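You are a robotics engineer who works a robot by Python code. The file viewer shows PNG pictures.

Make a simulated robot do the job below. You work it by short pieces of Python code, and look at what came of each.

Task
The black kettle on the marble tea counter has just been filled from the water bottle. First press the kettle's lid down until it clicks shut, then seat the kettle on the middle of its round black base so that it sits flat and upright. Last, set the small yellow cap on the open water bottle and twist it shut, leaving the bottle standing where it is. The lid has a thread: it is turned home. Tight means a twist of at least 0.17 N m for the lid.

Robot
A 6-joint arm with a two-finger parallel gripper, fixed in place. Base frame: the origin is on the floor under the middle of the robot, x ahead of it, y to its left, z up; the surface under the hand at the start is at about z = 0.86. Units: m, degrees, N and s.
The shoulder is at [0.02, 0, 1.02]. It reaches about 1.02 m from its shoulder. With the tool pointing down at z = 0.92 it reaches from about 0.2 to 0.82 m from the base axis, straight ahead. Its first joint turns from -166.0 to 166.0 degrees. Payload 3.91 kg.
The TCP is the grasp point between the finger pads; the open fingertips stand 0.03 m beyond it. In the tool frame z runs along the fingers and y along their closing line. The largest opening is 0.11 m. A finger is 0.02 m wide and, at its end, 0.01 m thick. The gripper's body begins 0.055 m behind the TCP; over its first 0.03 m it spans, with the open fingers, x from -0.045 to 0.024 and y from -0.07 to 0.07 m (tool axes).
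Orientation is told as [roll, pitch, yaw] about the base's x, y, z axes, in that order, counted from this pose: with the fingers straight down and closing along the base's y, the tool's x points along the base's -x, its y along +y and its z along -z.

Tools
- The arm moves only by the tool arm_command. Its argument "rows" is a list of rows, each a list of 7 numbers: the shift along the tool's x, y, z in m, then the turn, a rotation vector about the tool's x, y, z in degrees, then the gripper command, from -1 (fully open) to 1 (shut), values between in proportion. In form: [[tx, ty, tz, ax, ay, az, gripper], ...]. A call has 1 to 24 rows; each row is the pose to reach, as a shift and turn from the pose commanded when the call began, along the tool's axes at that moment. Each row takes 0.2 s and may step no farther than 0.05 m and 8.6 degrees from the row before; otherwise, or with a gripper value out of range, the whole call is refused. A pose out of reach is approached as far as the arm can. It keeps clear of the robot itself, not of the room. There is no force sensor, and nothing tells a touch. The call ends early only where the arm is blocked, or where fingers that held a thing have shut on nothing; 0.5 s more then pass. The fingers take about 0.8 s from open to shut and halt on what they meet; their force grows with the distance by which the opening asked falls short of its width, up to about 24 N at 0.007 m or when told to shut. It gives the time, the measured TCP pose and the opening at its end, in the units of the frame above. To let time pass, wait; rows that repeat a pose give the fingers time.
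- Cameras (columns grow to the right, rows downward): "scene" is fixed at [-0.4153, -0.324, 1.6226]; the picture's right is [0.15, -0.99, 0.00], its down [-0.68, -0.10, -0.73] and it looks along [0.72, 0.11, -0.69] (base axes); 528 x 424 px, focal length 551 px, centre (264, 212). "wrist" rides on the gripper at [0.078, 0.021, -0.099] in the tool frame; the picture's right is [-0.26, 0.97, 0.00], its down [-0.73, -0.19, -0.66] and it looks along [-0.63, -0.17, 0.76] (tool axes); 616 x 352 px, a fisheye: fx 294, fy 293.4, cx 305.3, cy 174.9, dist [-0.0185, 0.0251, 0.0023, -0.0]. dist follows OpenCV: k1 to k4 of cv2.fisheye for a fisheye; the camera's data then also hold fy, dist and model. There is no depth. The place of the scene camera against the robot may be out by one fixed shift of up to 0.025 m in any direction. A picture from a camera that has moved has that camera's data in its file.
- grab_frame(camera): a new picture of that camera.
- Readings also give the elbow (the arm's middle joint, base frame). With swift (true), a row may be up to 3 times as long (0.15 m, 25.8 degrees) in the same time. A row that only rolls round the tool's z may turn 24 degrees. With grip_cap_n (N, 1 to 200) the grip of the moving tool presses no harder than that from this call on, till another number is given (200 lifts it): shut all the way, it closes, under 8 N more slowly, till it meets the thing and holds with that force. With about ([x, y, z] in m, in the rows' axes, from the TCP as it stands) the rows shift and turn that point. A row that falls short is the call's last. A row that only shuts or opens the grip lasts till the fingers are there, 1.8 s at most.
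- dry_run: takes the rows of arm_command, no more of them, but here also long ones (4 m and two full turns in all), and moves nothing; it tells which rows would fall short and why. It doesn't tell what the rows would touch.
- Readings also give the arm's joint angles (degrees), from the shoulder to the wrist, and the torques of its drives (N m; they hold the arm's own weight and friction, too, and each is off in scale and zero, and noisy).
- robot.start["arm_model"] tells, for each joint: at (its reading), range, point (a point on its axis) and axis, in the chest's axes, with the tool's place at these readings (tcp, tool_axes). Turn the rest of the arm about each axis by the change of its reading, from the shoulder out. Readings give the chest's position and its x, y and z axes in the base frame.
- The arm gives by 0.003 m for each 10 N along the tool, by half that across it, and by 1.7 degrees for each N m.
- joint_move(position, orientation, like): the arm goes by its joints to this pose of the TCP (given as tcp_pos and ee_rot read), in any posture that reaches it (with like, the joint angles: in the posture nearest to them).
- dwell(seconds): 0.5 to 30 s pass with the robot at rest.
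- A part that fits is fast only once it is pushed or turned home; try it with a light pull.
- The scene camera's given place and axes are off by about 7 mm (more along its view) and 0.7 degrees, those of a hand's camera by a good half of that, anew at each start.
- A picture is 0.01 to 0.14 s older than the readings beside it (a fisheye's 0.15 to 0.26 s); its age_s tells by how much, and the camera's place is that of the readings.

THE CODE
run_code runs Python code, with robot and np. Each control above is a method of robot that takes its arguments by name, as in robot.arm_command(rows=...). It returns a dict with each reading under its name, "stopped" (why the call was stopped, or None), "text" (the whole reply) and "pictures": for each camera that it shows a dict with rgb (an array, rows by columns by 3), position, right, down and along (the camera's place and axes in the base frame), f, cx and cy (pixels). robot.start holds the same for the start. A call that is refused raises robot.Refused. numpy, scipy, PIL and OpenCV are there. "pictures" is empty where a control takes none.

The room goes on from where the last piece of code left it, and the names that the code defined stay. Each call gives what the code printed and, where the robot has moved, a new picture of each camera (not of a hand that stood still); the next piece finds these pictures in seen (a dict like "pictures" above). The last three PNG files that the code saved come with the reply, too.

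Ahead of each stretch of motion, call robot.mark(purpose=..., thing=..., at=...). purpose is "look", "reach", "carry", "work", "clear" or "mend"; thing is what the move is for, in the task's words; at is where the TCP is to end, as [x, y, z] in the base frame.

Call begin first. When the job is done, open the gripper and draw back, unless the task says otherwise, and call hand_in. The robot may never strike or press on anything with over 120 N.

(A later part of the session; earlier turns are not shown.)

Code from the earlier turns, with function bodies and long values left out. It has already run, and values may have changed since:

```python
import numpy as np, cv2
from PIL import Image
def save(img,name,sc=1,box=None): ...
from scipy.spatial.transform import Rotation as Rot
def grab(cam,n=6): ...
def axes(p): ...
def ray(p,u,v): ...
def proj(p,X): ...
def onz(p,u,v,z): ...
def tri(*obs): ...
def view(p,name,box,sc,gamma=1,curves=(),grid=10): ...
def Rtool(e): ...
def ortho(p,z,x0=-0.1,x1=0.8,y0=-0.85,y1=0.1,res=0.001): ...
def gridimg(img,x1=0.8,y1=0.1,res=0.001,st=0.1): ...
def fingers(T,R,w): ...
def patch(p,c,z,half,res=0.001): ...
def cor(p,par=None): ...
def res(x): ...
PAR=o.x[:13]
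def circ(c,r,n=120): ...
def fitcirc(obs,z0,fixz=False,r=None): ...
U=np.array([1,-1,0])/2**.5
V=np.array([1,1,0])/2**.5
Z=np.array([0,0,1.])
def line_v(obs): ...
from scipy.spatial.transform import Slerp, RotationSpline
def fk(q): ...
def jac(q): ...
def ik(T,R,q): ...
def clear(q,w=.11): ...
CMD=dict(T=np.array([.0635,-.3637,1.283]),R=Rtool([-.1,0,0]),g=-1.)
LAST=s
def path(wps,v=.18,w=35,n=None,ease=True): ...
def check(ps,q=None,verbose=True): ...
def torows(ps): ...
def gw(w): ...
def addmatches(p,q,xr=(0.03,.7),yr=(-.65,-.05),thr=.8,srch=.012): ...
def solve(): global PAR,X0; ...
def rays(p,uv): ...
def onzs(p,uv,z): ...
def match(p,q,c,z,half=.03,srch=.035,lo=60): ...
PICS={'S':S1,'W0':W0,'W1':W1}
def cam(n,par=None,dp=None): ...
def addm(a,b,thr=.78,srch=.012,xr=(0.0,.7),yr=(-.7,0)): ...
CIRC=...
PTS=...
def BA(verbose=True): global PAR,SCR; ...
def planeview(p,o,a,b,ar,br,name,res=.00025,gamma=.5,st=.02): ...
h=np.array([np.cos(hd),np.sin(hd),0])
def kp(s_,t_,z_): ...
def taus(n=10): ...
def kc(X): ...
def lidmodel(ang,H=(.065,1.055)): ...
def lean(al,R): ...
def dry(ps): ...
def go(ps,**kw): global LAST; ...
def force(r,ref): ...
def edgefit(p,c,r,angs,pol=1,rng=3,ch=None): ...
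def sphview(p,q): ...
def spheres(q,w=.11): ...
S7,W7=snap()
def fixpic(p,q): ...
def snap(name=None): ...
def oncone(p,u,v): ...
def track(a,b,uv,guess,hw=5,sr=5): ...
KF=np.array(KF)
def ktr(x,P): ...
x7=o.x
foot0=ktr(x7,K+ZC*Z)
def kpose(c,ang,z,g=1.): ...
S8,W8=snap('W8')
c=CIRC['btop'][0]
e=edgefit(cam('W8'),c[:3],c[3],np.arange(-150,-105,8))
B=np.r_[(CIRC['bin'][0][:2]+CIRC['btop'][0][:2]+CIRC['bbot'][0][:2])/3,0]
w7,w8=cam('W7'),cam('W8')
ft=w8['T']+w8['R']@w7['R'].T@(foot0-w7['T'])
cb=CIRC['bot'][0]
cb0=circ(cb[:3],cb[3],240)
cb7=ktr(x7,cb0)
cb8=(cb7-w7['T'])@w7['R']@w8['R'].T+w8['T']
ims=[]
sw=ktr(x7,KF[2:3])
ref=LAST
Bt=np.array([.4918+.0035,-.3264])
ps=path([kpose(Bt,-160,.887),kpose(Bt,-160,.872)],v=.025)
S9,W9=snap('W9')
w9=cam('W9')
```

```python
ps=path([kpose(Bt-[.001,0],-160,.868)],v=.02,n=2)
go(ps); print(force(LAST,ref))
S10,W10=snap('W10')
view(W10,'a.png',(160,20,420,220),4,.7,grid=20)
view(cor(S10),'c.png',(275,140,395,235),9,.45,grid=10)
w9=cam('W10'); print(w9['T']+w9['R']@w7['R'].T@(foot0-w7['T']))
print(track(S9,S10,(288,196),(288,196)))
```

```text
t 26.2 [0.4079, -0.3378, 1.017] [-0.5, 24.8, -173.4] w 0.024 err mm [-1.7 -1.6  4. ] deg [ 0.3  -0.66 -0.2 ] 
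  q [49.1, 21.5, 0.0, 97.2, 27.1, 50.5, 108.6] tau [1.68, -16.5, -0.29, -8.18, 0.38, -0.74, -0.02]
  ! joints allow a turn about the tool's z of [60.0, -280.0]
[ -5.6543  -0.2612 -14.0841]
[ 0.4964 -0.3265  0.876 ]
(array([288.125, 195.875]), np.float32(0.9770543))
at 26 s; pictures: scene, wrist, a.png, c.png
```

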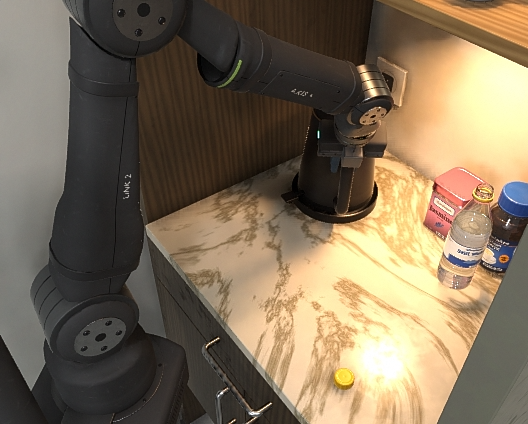

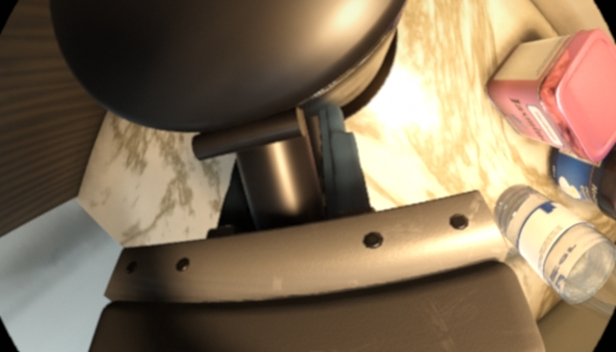

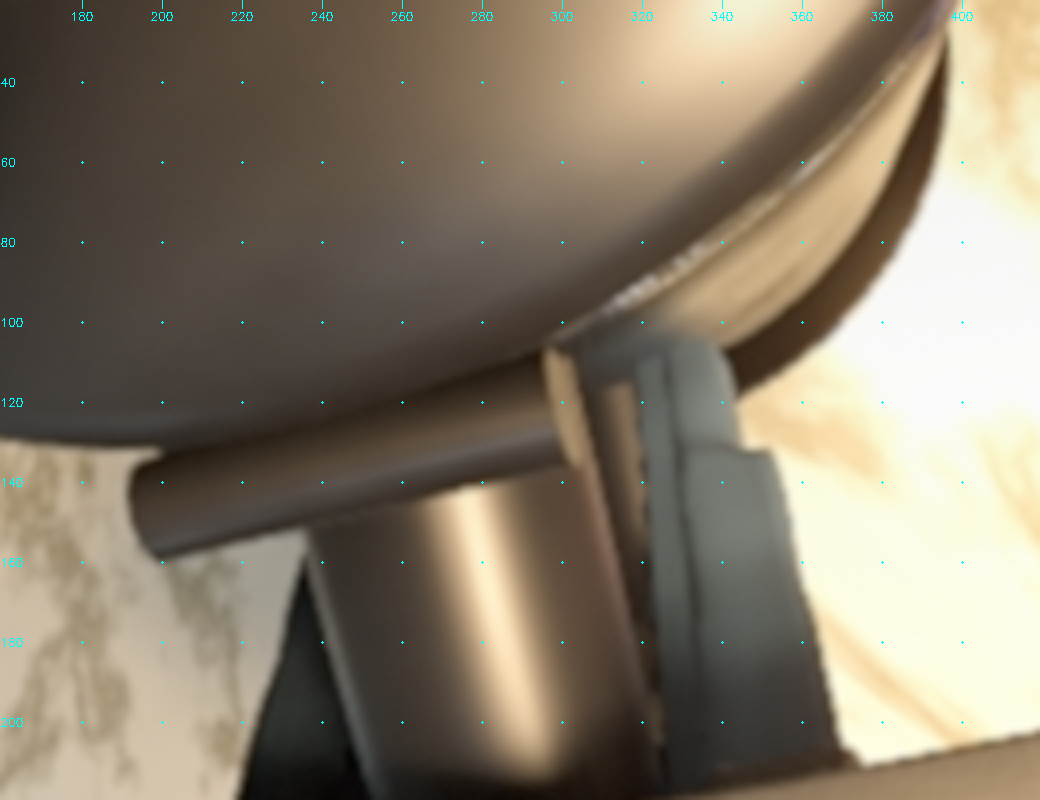

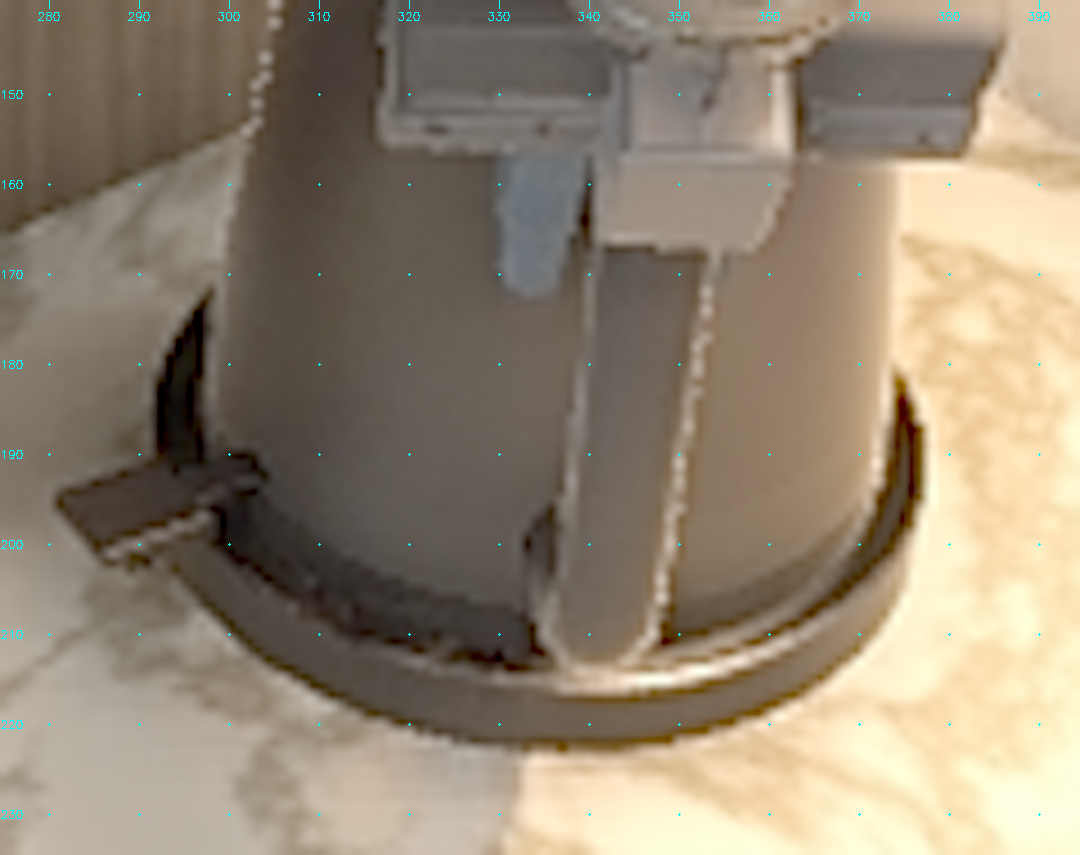

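```python
ims=[]
for n,bx in(('S',(466,176,502,212)),('W0',(210,190,246,226)),('W7',(0,280,36,316))):
    view(cam(n),'t.png',bx,12,1,grid=5); ims.append(np.array(Image.open('t.png')))
ims2=[]
for n,bx in(('W8',(580,280,616,316)),('S',(326,360,362,396)),('W0',(283,0,319,36))):
    view(cam(n),'t.png',bx,12,1,grid=5); ims2.append(np.array(Image.open('t.png')))
Image.fromarray(np.vstack([np.hstack(ims),np.hstack(ims2)])).save('a.png')
def Rcap(psi,th): return Rtool([0,-th,psi])
print(Rcap(0,40))
Mo=np.array([.297,-.555,1.07])
for th in(30,35,40,45):
    q=np.array([60,20,0,90,0,30,0.])
    for psi in range(60,-200,-20):
        Rr=Rcap(psi,th); Tt=Mo-.007*Z-Rr@[.01,0,.03]; q=ik(Tt,Rr,q); c=clear(q,.045)
        print(th,psi,q.round(),c['shelf'],c['Rwall'],c['back'])
```

```text
[[-0.766   0.      0.6428]
 [ 0.      1.      0.    ]
 [-0.6428  0.     -0.766 ]]
30 60 [  71.   47.    0.   46.   23.  106. -129.] (-0.004, 'fore') (0.051, 'cam') (0.091, 'body')
30 40 [  73.   42.    0.   55.   28.   95. -113.] (-0.006, 'fore') (0.054, 'wrist') (0.107, 'body')
30 20 [ 74.  37.   0.  63.  30.  83. -98.] (-0.004, 'fore') (0.064, 'wrist') (0.118, 'body')
30 0 [ 73.  32.   0.  71.  31.  70. -82.] (0.003, 'wrist') (0.086, 'wrist') (0.134, 'body')
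30 -20 [ 71.  28.   0.  78.  27.  58. -63.] (0.003, 'wrist') (0.116, 'wrist') (0.153, 'finger')
30 -40 [ 68.  25.   0.  82.  19.  48. -38.] (0.006, 'wrist') (0.139, 'body') (0.162, 'finger')
30 -60 [64. 23.  0. 84.  3. 43. -6.] (0.01, 'fore') (0.152, 'body') (0.157, 'finger')
30 -80 [ 60.  24.   0.  83. -14.  45.  27.] (0.005, 'fore') (0.166, 'body') (0.143, 'body')
30 -100 [ 57.  26.   0.  79. -25.  54.  55.] (-0.004, 'fore') (0.183, 'body') (0.126, 'body')
30 -120 [ 54.  30.   0.  74. -30.  66.  76.] (-0.011, 'fore') (0.197, 'finger') (0.112, 'body')
30 -140 [ 53.  35.   0.  66. -31.  78.  93.] (-0.016, 'fore') (0.202, 'finger') (0.099, 'body')
30 -160 [ 54.  41.   0.  58. -29.  91. 108.] (-0.017, 'fore') (0.193, 'finger') (0.07, 'cam')
30 -180 [ 55.  46.   0.  49. -25. 102. 123.] (-0.012, 'fore') (0.174, 'body') (0.036, 'cam')
35 60 [  72.   50.    0.   44.   27.  110. -128.] (0.007, 'fore') (0.039, 'wrist') (0.088, 'body')
35 40 [  74.   44.    0.   54.   32.   97. -114.] (0.003, 'fore') (0.037, 'wrist') (0.107, 'body')
35 20 [  75.   38.    0.   64.   35.   84. -101.] (0.006, 'fore') (0.049, 'wrist') (0.122, 'body')
35 0 [ 75.  32.   0.  73.  36.  69. -86.] (0.011, 'wrist') (0.075, 'wrist') (0.141, 'body')
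35 -20 [ 73.  27.   0.  80.  34.  55. -68.] (0.012, 'wrist') (0.11, 'wrist') (0.154, 'finger')
35 -40 [ 69.  23.   0.  86.  24.  43. -43.] (0.016, 'wrist') (0.139, 'body') (0.163, 'finger')
35 -60 [64. 22.  0. 88.  4. 36. -7.] (0.021, 'wrist') (0.154, 'body') (0.158, 'finger')
35 -80 [ 59.  22.   0.  87. -19.  39.  32.] (0.016, 'wrist') (0.171, 'body') (0.15, 'finger')
35 -100 [ 55.  25.   0.  83. -32.  50.  61.] (0.008, 'fore') (0.19, 'finger') (0.131, 'body')
35 -120 [ 53.  30.   0.  76. -36.  64.  81.] (-0.003, 'fore') (0.198, 'finger') (0.114, 'body')
35 -140 [ 52.  36.   0.  67. -36.  79.  96.] (-0.01, 'fore') (0.203, 'finger') (0.099, 'body')
35 -160 [ 52.  42.   0.  57. -33.  92. 110.] (-0.011, 'fore') (0.194, 'finger') (0.067, 'cam')
35 -180 [ 54.  48.   0.  47. -29. 105. 123.] (-0.003, 'fore') (0.181, 'body') (0.031, 'cam')
40 60 [  73.   52.    0.   41.   31.  113. -128.] (0.017, 'fore') (0.024, 'wrist') (0.086, 'body')
40 40 [  76.   45.    0.   53.   36.   99. -115.] (0.013, 'fore') (0.021, 'wrist') (0.108, 'body')
40 20 [  77.   38.    0.   64.   40.   84. -103.] (0.017, 'fore') (0.035, 'wrist') (0.126, 'body')
40 0 [ 76.  32.   0.  75.  42.  69. -91.] (0.022, 'wrist') (0.065, 'wrist') (0.147, 'body')
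40 -20 [ 74.  26.   0.  83.  41.  53. -75.] (0.024, 'wrist') (0.105, 'wrist') (0.155, 'finger')
40 -40 [ 70.  22.   0.  89.  32.  38. -50.] (0.03, 'wrist') (0.138, 'body') (0.164, 'finger')
40 -60 [65. 20.  0. 91.  6. 29. -9.] (0.036, 'wrist') (0.156, 'body') (0.159, 'finger')
40 -80 [ 59.  21.   0.  90. -25.  33.  38.] (0.028, 'wrist') (0.176, 'body') (0.151, 'finger')
40 -100 [ 54.  24.   0.  86. -39.  47.  68.] (0.021, 'fore') (0.191, 'finger') (0.136, 'body')
40 -120 [ 51.  30.   0.  78. -42.  63.  86.] (0.007, 'fore') (0.199, 'finger') (0.116, 'body')
40 -140 [ 50.  36.   0.  68. -41.  79.  99.] (-0.003, 'fore') (0.204, 'finger') (0.098, 'body')
40 -160 [ 51.  43.   0.  57. -38.  94. 111.] (-0.003, 'fore') (0.195, 'finger') (0.064, 'cam')
40 -180 [ 53.  50.   0.  46. -33. 109. 123.] (0.006, 'fore') (0.187, 'body') (0.027, 'cam')
45 60 [  74.   54.    0.   39.   35.  117. -127.] (0.029, 'fore') (0.009, 'wrist') (0.083, 'body')
45 40 [  77.   47.    0.   52.   40.  102. -116.] (0.024, 'fore') (0.006, 'wrist') (0.109, 'body')
45 20 [  78.   39.    0.   65.   45.   86. -106.] (0.03, 'fore') (0.022, 'wrist') (0.13, 'body')
45 0 [ 78.  32.   0.  76.  48.  69. -95.] (0.034, 'wrist') (0.055, 'wrist') (0.148, 'finger')
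45 -20 [ 76.  26.   0.  86.  49.  51. -82.] (0.039, 'wrist') (0.101, 'wrist') (0.156, 'finger')
45 -40 [ 71.  21.   0.  92.  42.  33. -60.] (0.047, 'wrist') (0.137, 'body') (0.165, 'finger')
45 -60 [ 65.  19.   0.  95.   9.  21. -12.] (0.054, 'wrist') (0.159, 'body') (0.16, 'finger')
45 -80 [ 58.  20.   0.  94. -35.  28.  47.] (0.041, 'wrist') (0.181, 'body') (0.152, 'finger')
45 -100 [ 53.  24.   0.  88. -48.  45.  76.] (0.034, 'fore') (0.192, 'finger') (0.141, 'body')
45 -120 [ 49.  30.   0.  80. -49.  63.  91.] (0.017, 'fore') (0.2, 'finger') (0.119, 'body')
45 -140 [ 49.  37.   0.  69. -46.  80. 102.] (0.006, 'fore') (0.205, 'finger') (0.097, 'body')
45 -160 [ 50.  44.   0.  57. -42.  96. 112.] (0.004, 'fore') (0.196, 'finger') (0.062, 'cam')
45 -180 [ 52.  52.   0.  44. -37. 112. 123.] (0.016, 'fore') (0.188, 'finger') (0.022, 'wrist')
at 26 s; pictures: t.png, a.png
```

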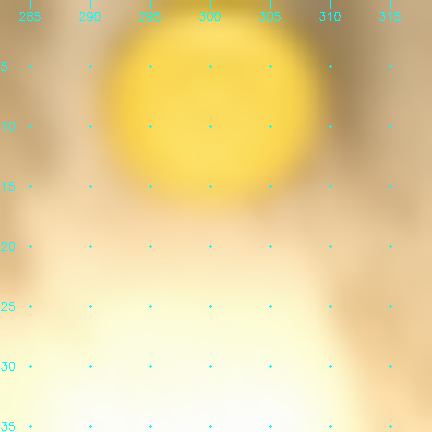

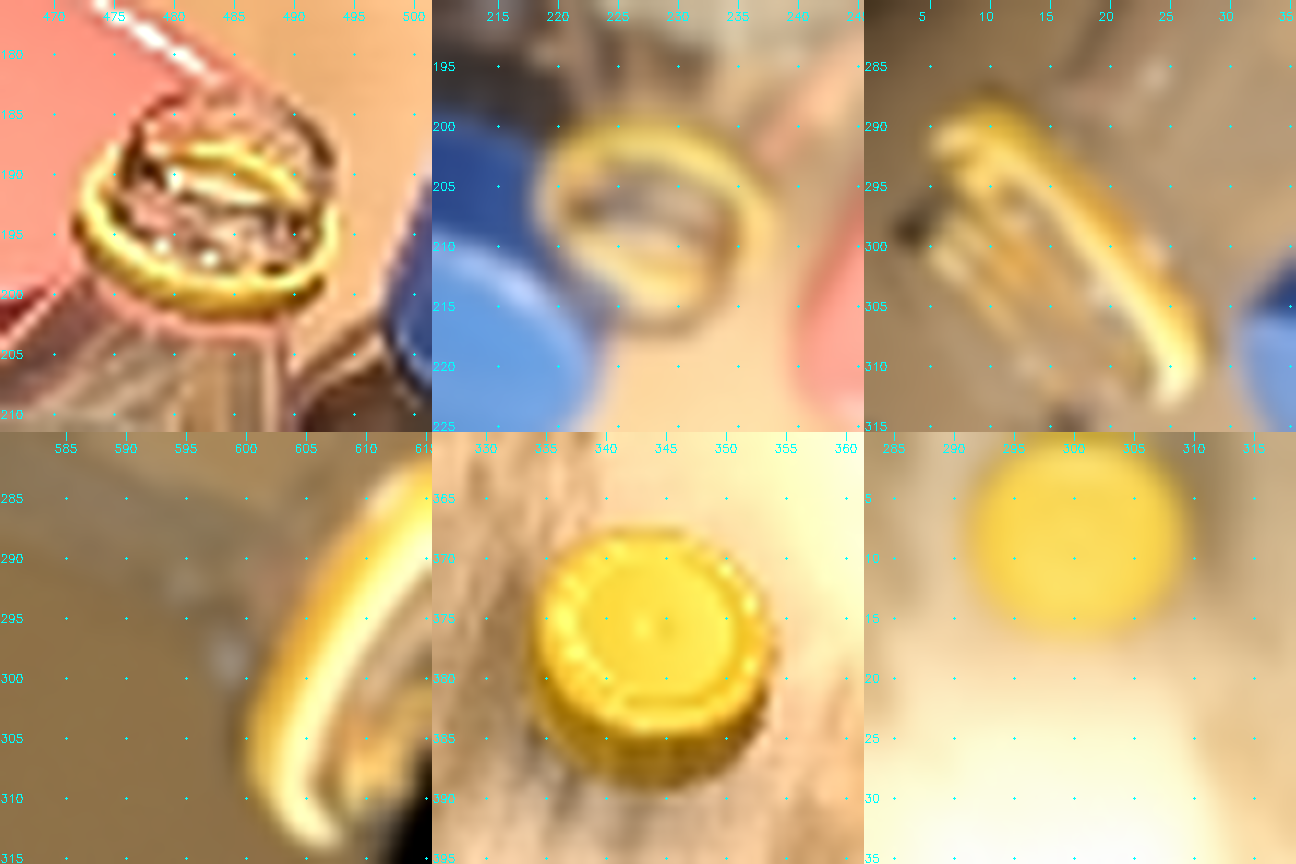

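```python
PTS['ring']=([.297,-.555,1.06],{'S':(482.6,194.5),'W0':(228.2,207.2),'W7':(17.3,300.8)})
PTS['cap']=([.056,-.367,.872],{'S':(344.1,376),'W0':(300.3,8.2)})
BA()
ring=PTS['ring'][0]; capc=PTS['cap'][0]; ZC=PAR[12]
for z in(1.066,1.07,1.074): print(z,proj(cam('S'),np.r_[ring[:2],z]),proj(cam('W7'),np.r_[ring[:2],z]))
TH=44
PC=np.array([.0085,0,.0285])  # lowest (rounded) corner of the finger
def cappose(c,psi,g,th=TH): 
    Rr=Rcap(psi,th); return (np.array(c)-Rr@PC,Rr,g)
for psi in(0,-15,-30,-45,-135):
    T_,R_,_=cappose([capc[0],capc[1],ZC+.004],psi,0); q=ik(T_,R_,[100,20,0,125,90 if psi>-90 else -90,50,-120 if psi>-90 else 120]); print(psi,q.round(),clear(q,.06))
print(onz(cam('S'),432,423,ZC),[onz(cam('W0'),u,v,ZC)@np.c_[U,V] for u,v in((190,5),(165,75),(147,140))])
o1,d1=ray(cam('S'),432,423);o2,d2=ray(cam('S'),527,224); print(o1@np.c_[U,V],d1@np.c_[U,V],d2@np.c_[U,V])
```

```text
rim [ 0.214  -0.1939  1.0535  0.0605] [0.001  0.0008 0.0014 0.0004]
bot [ 0.2123 -0.194   0.8627  0.0768] [0.0012 0.0009 0.0025 0.001 ]
bin [ 0.491  -0.3272  0.8769  0.0788] [0.0023 0.0008 0.0027 0.0009]
btop [ 0.4937 -0.3267  0.8791  0.09  ] [0.001  0.0008 0.0016 0.0005]
bbot [ 0.4902 -0.3266  0.8646  0.0887] [0.0023 0.0008 0.0019 0.0018]
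spout [ 0.1359 -0.1772  1.0576] [0.001  0.0014 0.002 ]
switch [ 0.2423 -0.3025  0.8839] [0.0016 0.0011 0.0033]
ring [ 0.2977 -0.5562  1.0581] [0.0014 0.0015 0.0015]
cap [ 0.056  -0.3678  0.8719] [0.0024 0.0013 0.0054]
[ 0.0087  0.0136  0.0038 -0.01   -0.0037  0.0043  0.003   0.0019 -0.0034
 -0.0002 -0.0018  0.0027  0.8586] [0.0016 0.0013 0.0016 0.0012 0.0014 0.0017 0.0004 0.0005 0.0009 0.0017
 0.0015 0.0019 0.0011]
{('S', 'W0'): 0.7, ('S', 'W1'): 0.3, ('W0', 'W1'): 0.9, ('W1', 'W2'): 0.8, ('W1', 'W3'): 0.9, ('W3', 'W4'): 0.7, ('W0', 'W5'): 0.9, ('S', 'W5'): 1.0, ('S', 'W7'): 0.7, ('S', 'W8'): 0.7, ('S8', 'W8'): 0.7, 'kp': 0.8, 'scr': 0.2, ('rim', 'S'): 0.8, ('rim', 'W0'): 1.1, ('rim', 'W1'): 1.4, ('bot', 'S'): 0.2, ('bot', 'W0'): 0.5, ('bot', 'W1'): 0.9, ('bin', 'S'): 0.3, ('bin', 'W1'): 0.5, ('bin', 'W2'): 0.3, ('bin', 'W3'): 0.2, ('btop', 'S'): 0.8, ('btop', 'W1'): 0.5, ('btop', 'W8'): 0.3, ('bbot', 'S'): 0.5, ('bbot', 'W0'): 1.2, ('bbot', 'W1'): 0.9, ('bbot', 'W2'): 0.3, ('bbot', 'W3'): 0.4, 'spout': 0.7, 'switch': 0.2, 'ring': 0.2, 'cap': 0.1, 'pri': 0.7, 'W0': 0.5, 'W1': 0.4, 'W2': 0.3, 'W3': 0.3, 'W4': 0.3, 'W5': 1.2, 'W6': 0.0, 'W7': 0.3, 'W8': 0.4, 'W9': 0.0, 'W10': 0.0}
1.066 [[484.1334 190.5187]] [[ 12.6185 305.3669]]
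1.07 [[484.8396 188.5755]] [[ 10.2062 307.7252]]
1.074 [[485.5503 186.6201]] [[  7.7729 310.1113]]
0 [ 108.   32.    0.  115.   49.   60. -144.] {'shelf': (0.318, 'fore'), 'Lwall': (0.376, 'fore'), 'Rwall': (0.022, 'wrist'), 'back': (0.445, 'finger'), 'top': (0.002, 'finger')}
-15 [ 109.   29.    0.  122.   60.   53. -143.] {'shelf': (0.333, 'fore'), 'Lwall': (0.364, 'fore'), 'Rwall': (0.051, 'wrist'), 'back': (0.452, 'finger'), 'top': (0.002, 'finger')}
-30 [ 109.   26.    0.  128.   74.   45. -143.] {'shelf': (0.342, 'fore'), 'Lwall': (0.349, 'fore'), 'Rwall': (0.085, 'wrist'), 'back': (0.461, 'finger'), 'top': (0.002, 'finger')}
-45 [ 106.   24.    0.  134.   93.   38. -146.] {'shelf': (0.346, 'fore'), 'Lwall': (0.331, 'fore'), 'Rwall': (0.107, 'body'), 'back': (0.47, 'finger'), 'top': (0.002, 'finger')}
-135 [ 60.  26.   0. 129. -78.  43. 143.] {'shelf': (0.249, 'fore'), 'Lwall': (0.231, 'fore'), 'Rwall': (0.169, 'finger'), 'back': (0.407, 'body'), 'top': (0.002, 'finger')}
[ 0.0073 -0.4989  0.8586] [array([ 0.3823, -0.4008]), array([ 0.538 , -0.4005]), array([ 0.7221, -0.4021])]
[-0.0681 -0.507 ] [0.4773 0.1786] [0.7348 0.2662]
at 26 s; pictures: none, as the robot has not moved
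```

```python
h2=Rot.from_euler('z',-160,degrees=True).apply(h)
Tc,Rc=CMD['T'].copy(),CMD['R'].copy(); g0=gw(.058)
rel=[(Tc+.001*Z,Rc,g0),(Tc+.003*Z,Rc,g0),(Tc+.004*Z,Rc,g0)]
PSI0=-15; fw=np.array([np.cos(np.radians(PSI0)),np.sin(np.radians(PSI0)),0])
pre=cappose(np.r_[capc[:2],ZC+.04]-.018*fw,PSI0,g0)
sl=Slerp([0,1],Rot.from_matrix([Rc,pre[1]]))
sv=dict(CMD); CMD.update(T=rel[-1][0],g=g0)
wp=[(Tc+.085*h2+.025*Z,Rc,g0),(np.array([.17,-.365,1.0]),sl(.5).as_matrix(),g0),pre]
ps=path(wp,v=.13,w=40); CMD.update(sv)
Q=check(ps); print(Q[::3].round()); dry(ps)
print([round(min(np.linalg.norm(c[:2]-ring[:2])-r for n,c,r in spheres(q,.058)),3) for q in Q[::3]])
```

```text
27 rows; qmin [  49.    7.    0.   97.   25.   42. -137.] qmax [112.  24.   0. 124.  56.  58. 109.] end [ 112.   24.    0.  121.   55.   58. -137.] {'shelf': (0.066, 'wrist'), 'Lwall': (0.174, 'cam'), 'Rwall': (0.043, 'wrist'), 'back': (0.188, 'cam'), 'top': (0.038, 'finger')}
[[  49.   21.    0.   97.   26.   51.  109.]
 [  56.   16.    0.  101.   27.   55.  103.]
 [  62.   12.    0.  106.   25.   54.   81.]
 [  67.    9.    0.  111.   26.   49.   52.]
 [  74.    8.    0.  116.   31.   44.   19.]
 [  82.    8.    0.  120.   40.   42.  -20.]
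 [  92.   10.    0.  123.   50.   44.  -60.]
 [ 102.   15.    0.  123.   56.   50.  -98.]
 [ 110.   22.    0.  122.   56.   56. -130.]]
every row is in reach
every row is in reach
[np.float64(0.146), np.float64(0.131), np.float64(0.132), np.float64(0.143), np.float64(0.167), np.float64(0.203), np.float64(0.237), np.float64(0.273), np.float64(0.295)]
at 26 s; pictures: scene, wrist
```

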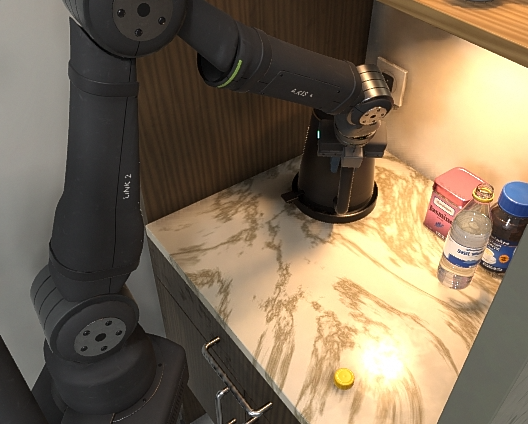

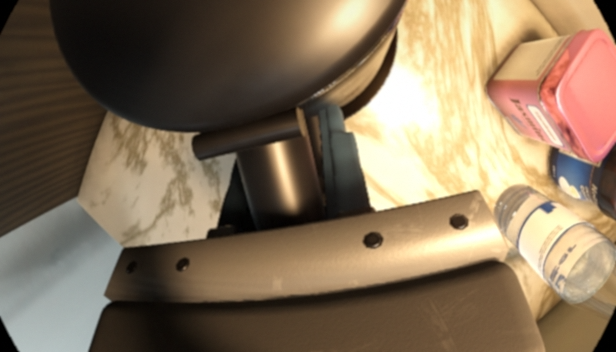

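```python
robot.mark(purpose='clear',thing="black kettle",at=wp[0][0].tolist())
sv=dict(CMD); CMD.update(T=rel[-1][0],g=g0); p1=path(wp[:1],v=.12); CMD.update(sv)
go([(Tc,Rc,g0)]+rel[1:]+p1)
S11,W11=snap('W11')
robot.mark(purpose='reach',thing="small yellow cap",at=cappose(np.r_[capc[:2],ZC+.004],PSI0,0)[0].tolist())
ps=path(wp[1:],v=.13,w=40); check(ps); go(ps)
S12,W12=snap('W12')
view(cam('W11'),'a.png',(100,0,520,240),3,.6,grid=20)
view(cor(S12),'b.png',(255,50,405,235),6,.5,[circ(B+(.876+.195)*Z,.06)],grid=20)
view(cam('W12'),'c.png',(220,20,400,170),6,1,[circ(capc,.0155)],grid=10)
```

```text
t 29.2 [0.3242, -0.3473, 1.0356] [-0.3, 24.1, -173.1] w 0.0578 err mm [-1.  -0.7 -2.4] deg [0.04 0.01 0.01] 
  q [58.4, 14.9, 0.0, 102.4, 26.9, 55.5, 100.8] tau [0.01, -13.85, -0.3, -8.75, 0.32, -0.1, 0.07]
  ! joints allow a turn about the tool's z of [70.0, -270.0]
23 rows; qmin [  58.    7.    0.  103.   25.   42. -137.] qmax [112.  24.   0. 124.  56.  58.  99.] end [ 112.   24.    0.  121.   55.   58. -137.] {'shelf': (0.073, 'wrist'), 'Lwall': (0.225, 'fore'), 'Rwall': (0.043, 'wrist'), 'back': (0.241, 'cam'), 'top': (0.038, 'finger')}
t 34.3 [0.0244, -0.359, 0.926] [-0.3, -43.9, -14.6] w 0.0578 err mm [-1.   0.6  1. ] deg [-0.18  0.15  0.19] 
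  q [112.2, 23.6, 0.0, 121.0, 54.7, 57.5, -137.3] tau [-0.33, -13.49, -0.15, -5.01, 0.41, 0.41, 0.05]
  ! joints allow a turn about the tool's z of [310.0, -30.0]
at 34 s; pictures: scene, wrist, a.png, b.png, c.png
```

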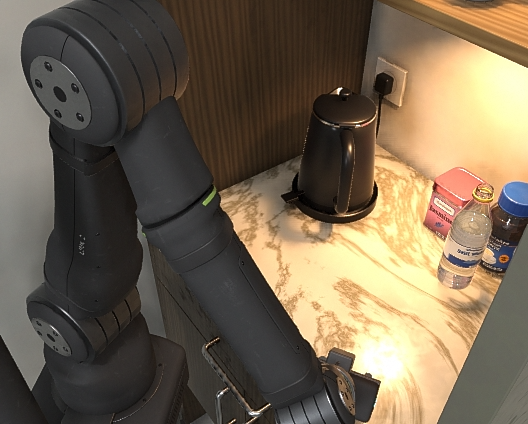

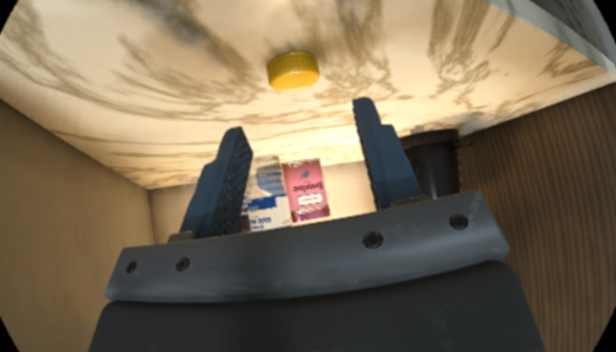

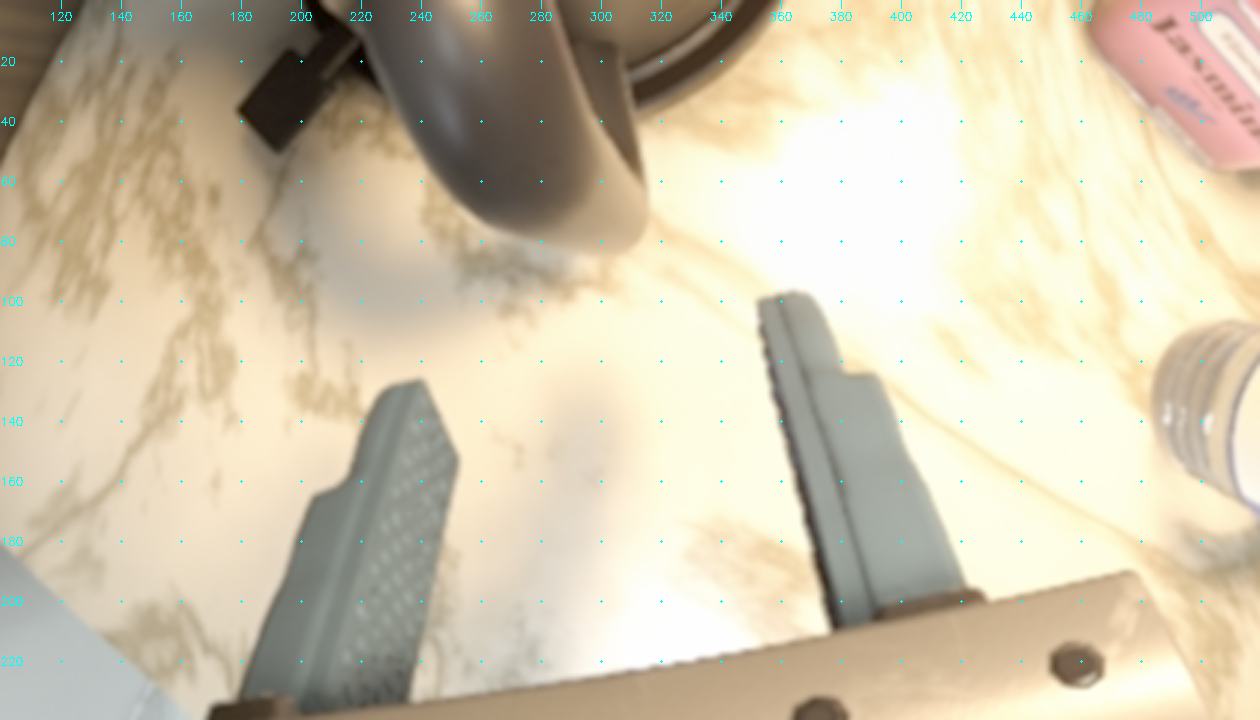

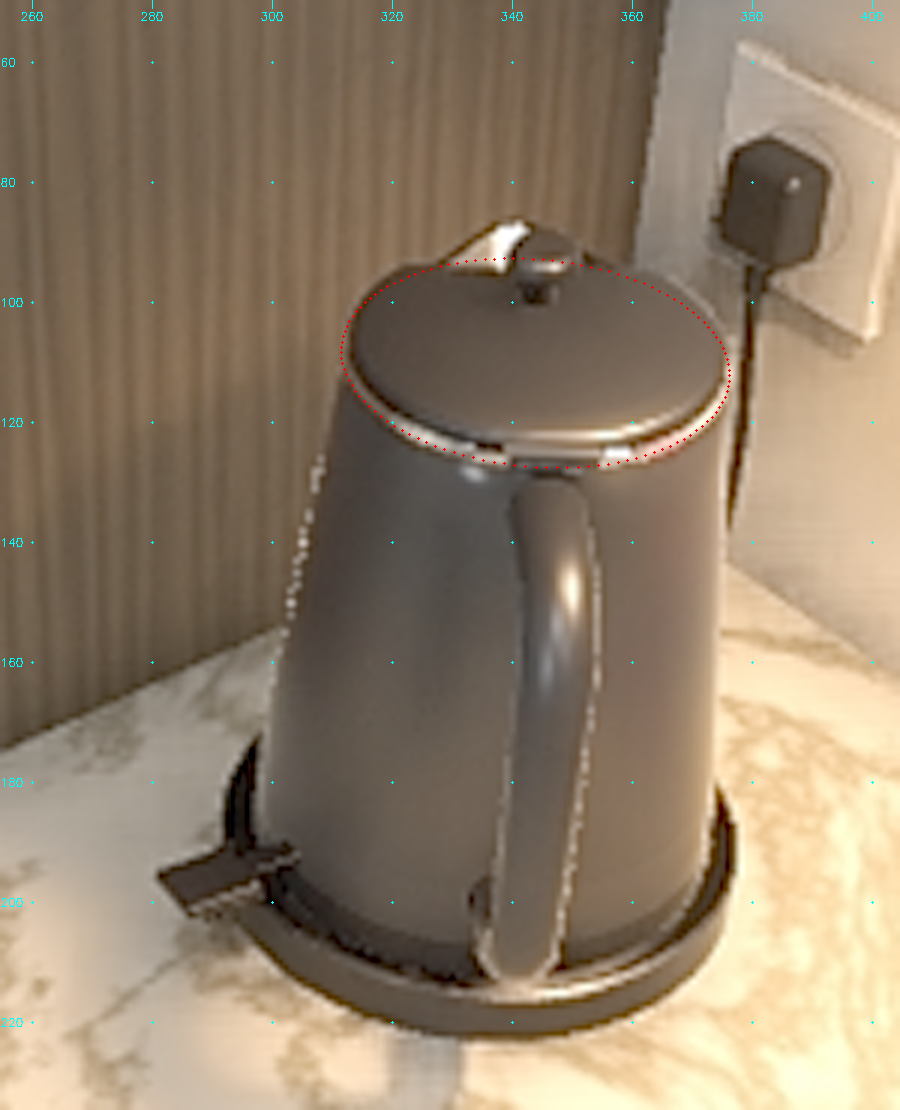

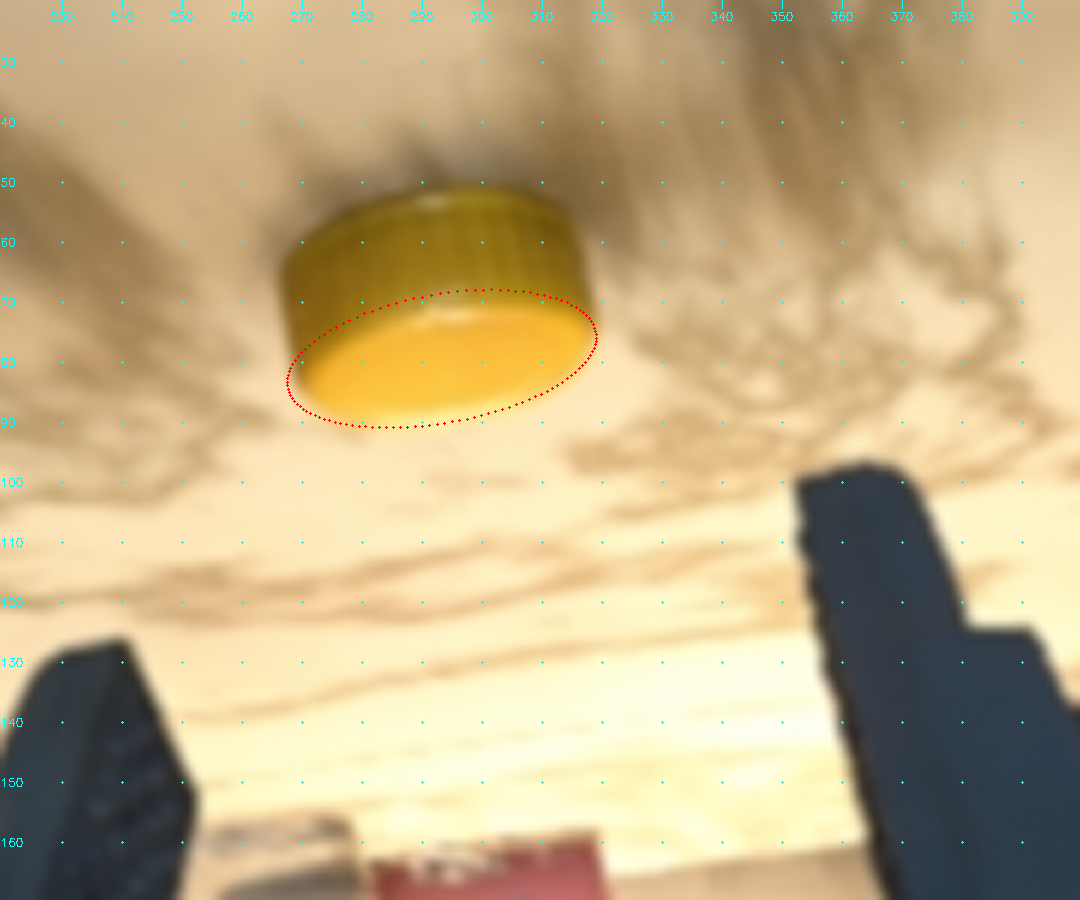

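```python
w=cam('W12')
PTS['cap'][1]['W12']=(293.7,80)
X,e=tri((cam('S'),344.1,376),(cam('W0'),300.3,8.2),(w,293.7,80)); print(X,e)
for z in(.857,.8586,.86): print(z,fitcirc([(w,*a) for a in[(270,59.3),(280,53.8),(290,51),(300,50.3),(310,52.3)]],z,True,.0153))
capc=X
PC=np.array([.01,0,.03])
gp=cappose(np.r_[capc[:2],ZC+.002],PSI0,gw(.046))
ps=path([gp],v=.05); check(ps)
robot.mark(purpose='reach',thing="small yellow cap",at=gp[0].tolist())
go(ps)
S13,W13=snap('W13'); w=cam('W13')
view(w,'c.png',(220,50,400,200),6,1,[circ(capc,.0155),circ(np.r_[capc[:2],ZC],.0155),fingers(w['T'],w['R'],LAST['width'])],grid=10)
print(w['T']+w['R']@PC)
```

```text
[ 0.056  -0.3676  0.872 ] [0.0003, 0.0001, 0.0002]
0.857 (array([ 0.0614, -0.3694,  0.857 ,  0.0153]), np.float64(0.0002764606543928863))
0.8586 (array([ 0.0589, -0.3683,  0.8586,  0.0153]), np.float64(0.0001980074989184396))
0.86 (array([ 0.0568, -0.3674,  0.86  ,  0.0153]), np.float64(0.00014974529681705678))
7 rows; qmin [ 109.   24.    0.  121.   55.   53. -143.] qmax [ 112.   29.    0.  122.   60.   57. -137.] end [ 109.   29.    0.  122.   60.   53. -143.] {'shelf': (0.333, 'fore'), 'Lwall': (0.343, 'fore'), 'Rwall': (0.044, 'wrist'), 'back': (0.456, 'finger'), 'top': (0.002, 'finger')}
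t 36.2 [0.0433, -0.3659, 0.8886] [0.0, -44.0, -14.9] w 0.0448 err mm [ 0.5 -1.8 -0.5] deg [0.  0.  0.1] 
  q [109.3, 29.5, 0.0, 121.4, 60.2, 52.9, -142.6] tau [0.69, -14.84, -0.31, -4.04, 0.3, 0.39, 0.03]
  ! joints allow a turn about the tool's z of [310.0, -30.0]
[ 0.056  -0.3695  0.8602]
at 36 s; pictures: scene, wrist, c.png
```

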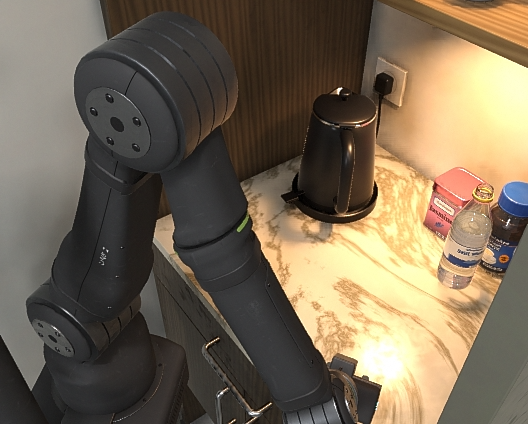

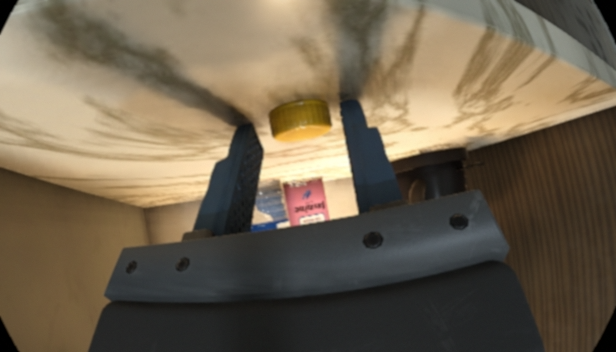

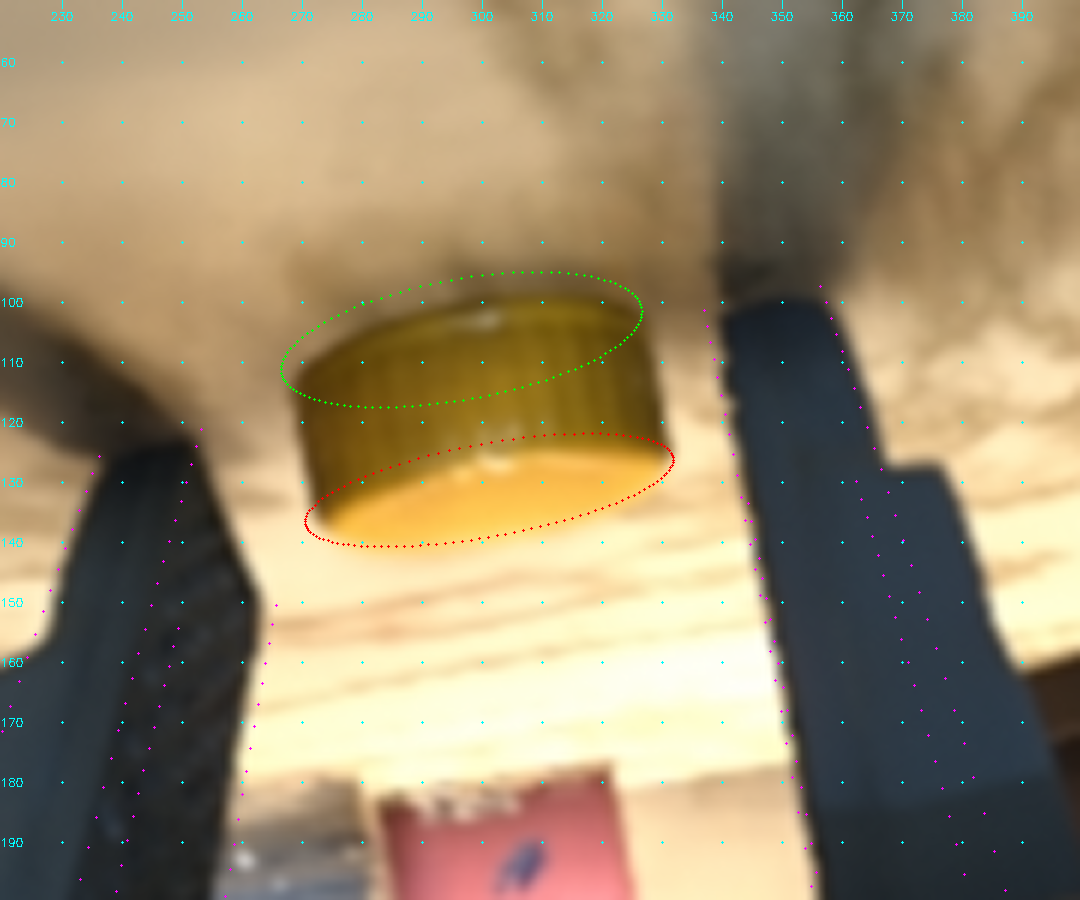

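```python
gp=cappose(np.r_[capc[:2],ZC+.0033],PSI0,1.)
go([gp,gp,gp])
S14,W14=snap('W14'); w=cam('W14')
view(w,'a.png',(220,50,400,200),6,1,[fingers(w['T'],w['R'],LAST['width'])],grid=10)
print(w['T']+w['R']@PC)
PSI1=12; f1=np.array([np.cos(np.radians(PSI1)),np.sin(np.radians(PSI1)),0])
wp=[cappose(np.r_[capc[:2]+[.012,-.004],ZC+.05],PSI0,1.),cappose([.18,-.435,1.04],-6,1.),cappose(np.r_[ring[:2],1.083]-.02*f1,PSI1,1.)]
ps=path(wp,v=.13); Q=check(ps); dry(ps); print(clear(Q[-1],.03))
```

```text
t 37.4 [0.0431, -0.3663, 0.8884] [0.0, -44.0, -15.0] w 0.0306 err mm [ 0.3 -2.2 -2. ] deg [0. 0. 0.] 
  q [109.3, 29.4, 0.0, 121.4, 60.1, 53.0, -142.4] tau [0.34, -15.33, -0.23, -3.91, 0.4, 0.55, 0.02]
  ! joints allow a turn about the tool's z of [310.0, -30.0]
[ 0.0558 -0.3696  0.8604]
18 rows; qmin [  80.   14.    0.   68.   45.   53. -141.] qmax [ 109.   36.    0.  122.   60.   82. -101.] end [  80.   36.    0.   68.   45.   82. -101.] {'shelf': (0.012, 'wrist'), 'Lwall': (0.273, 'fore'), 'Rwall': (0.019, 'wrist'), 'back': (0.147, 'body'), 'top': (0.009, 'finger')}
every row is in reach
{'shelf': (0.012, 'wrist'), 'Lwall': (0.312, 'fore'), 'Rwall': (0.019, 'wrist'), 'back': (0.147, 'body'), 'top': (0.225, 'finger')}
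at 37 s; pictures: scene, wrist, a.png
```

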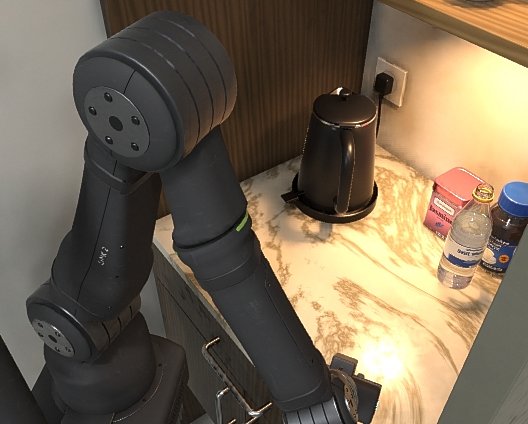

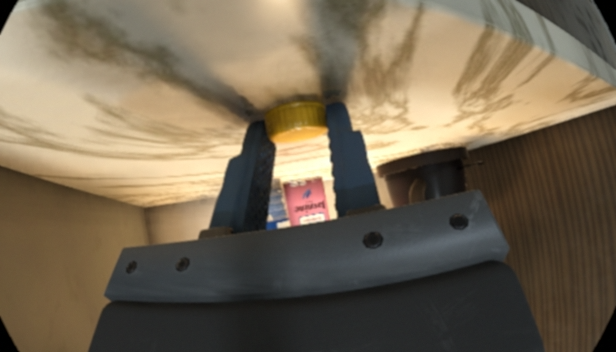

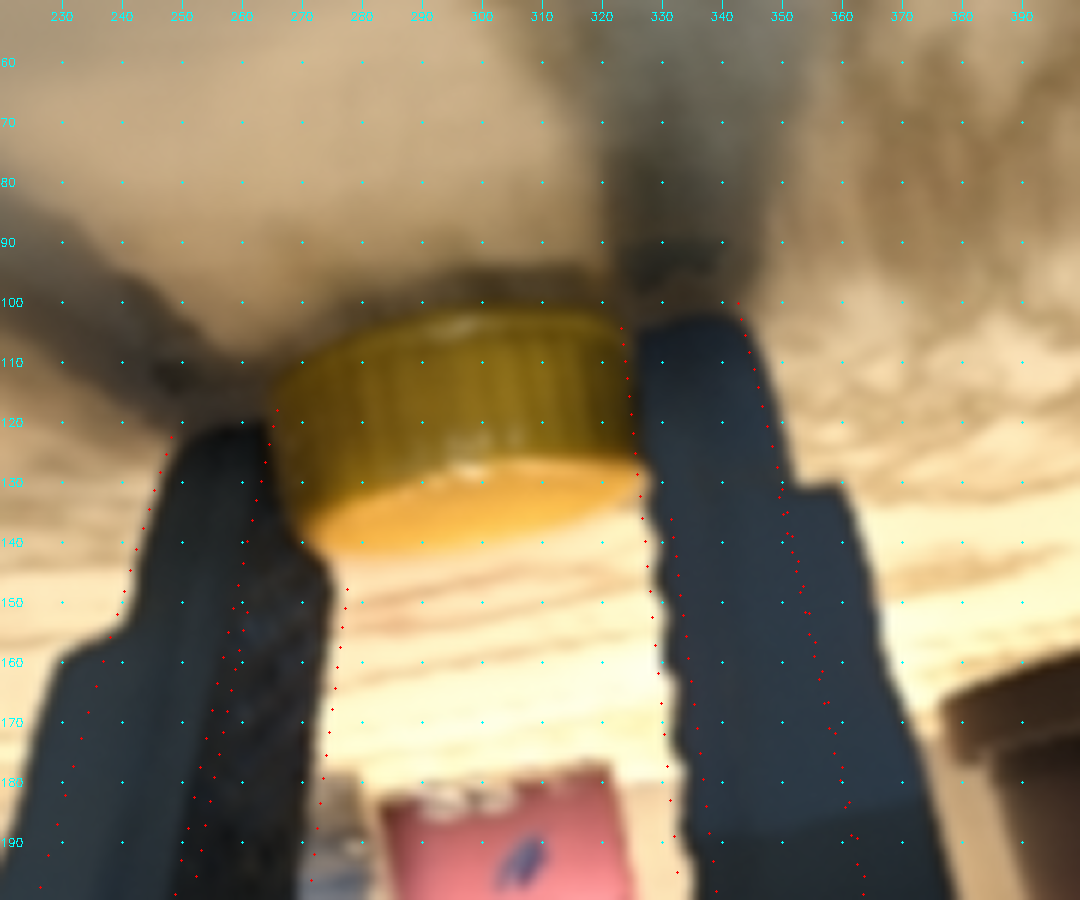

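```python
PSI1=6; f1=np.array([np.cos(np.radians(PSI1)),np.sin(np.radians(PSI1)),0])
wp=[cappose(np.r_[capc[:2]+[.012,-.004],ZC+.05],PSI0,1.),cappose([.18,-.44,1.045],-8,1.),cappose(np.r_[ring[:2],1.081]-.012*f1,PSI1,1.)]
ps=path(wp,v=.12); Q=check(ps)
robot.mark(purpose='carry',thing="small yellow cap",at=cappose(np.r_[ring[:2],1.064],PSI1,1.)[0].tolist())
go(ps)
S15,W15=snap('W15'); w=cam('W15')
view(w,'a.png',(220,10,400,160),6,1,[circ(ring,.0155),circ(np.r_[ring[:2],1.0705],.013)],grid=10)
view(cor(S15),'b.png',(330,0,528,300),4,.7,grid=20)
```

```text
20 rows; qmin [  79.   13.    0.   71.   45.   53. -142.] qmax [109.  33.   0. 122.  60.  76. -97.] end [ 79.  33.   0.  71.  45.  76. -97.] {'shelf': (0.014, 'wrist'), 'Lwall': (0.271, 'fore'), 'Rwall': (0.036, 'wrist'), 'back': (0.151, 'body'), 'top': (0.008, 'finger')}
t 41.8 [0.2725, -0.5586, 1.1081] [0.2, -43.8, 5.9] w 0.0306 err mm [ 0.3  0.3 -1.4] deg [0.12 0.21 0.04] 
  q [79.0, 33.3, 0.0, 71.5, 45.2, 76.1, -96.8] tau [0.31, -22.65, -0.32, -9.25, 0.87, -0.03, -0.03]
  ! joints allow a turn about the tool's z of [270.0, -70.0]
at 42 s; pictures: scene, wrist, a.png, b.png
```

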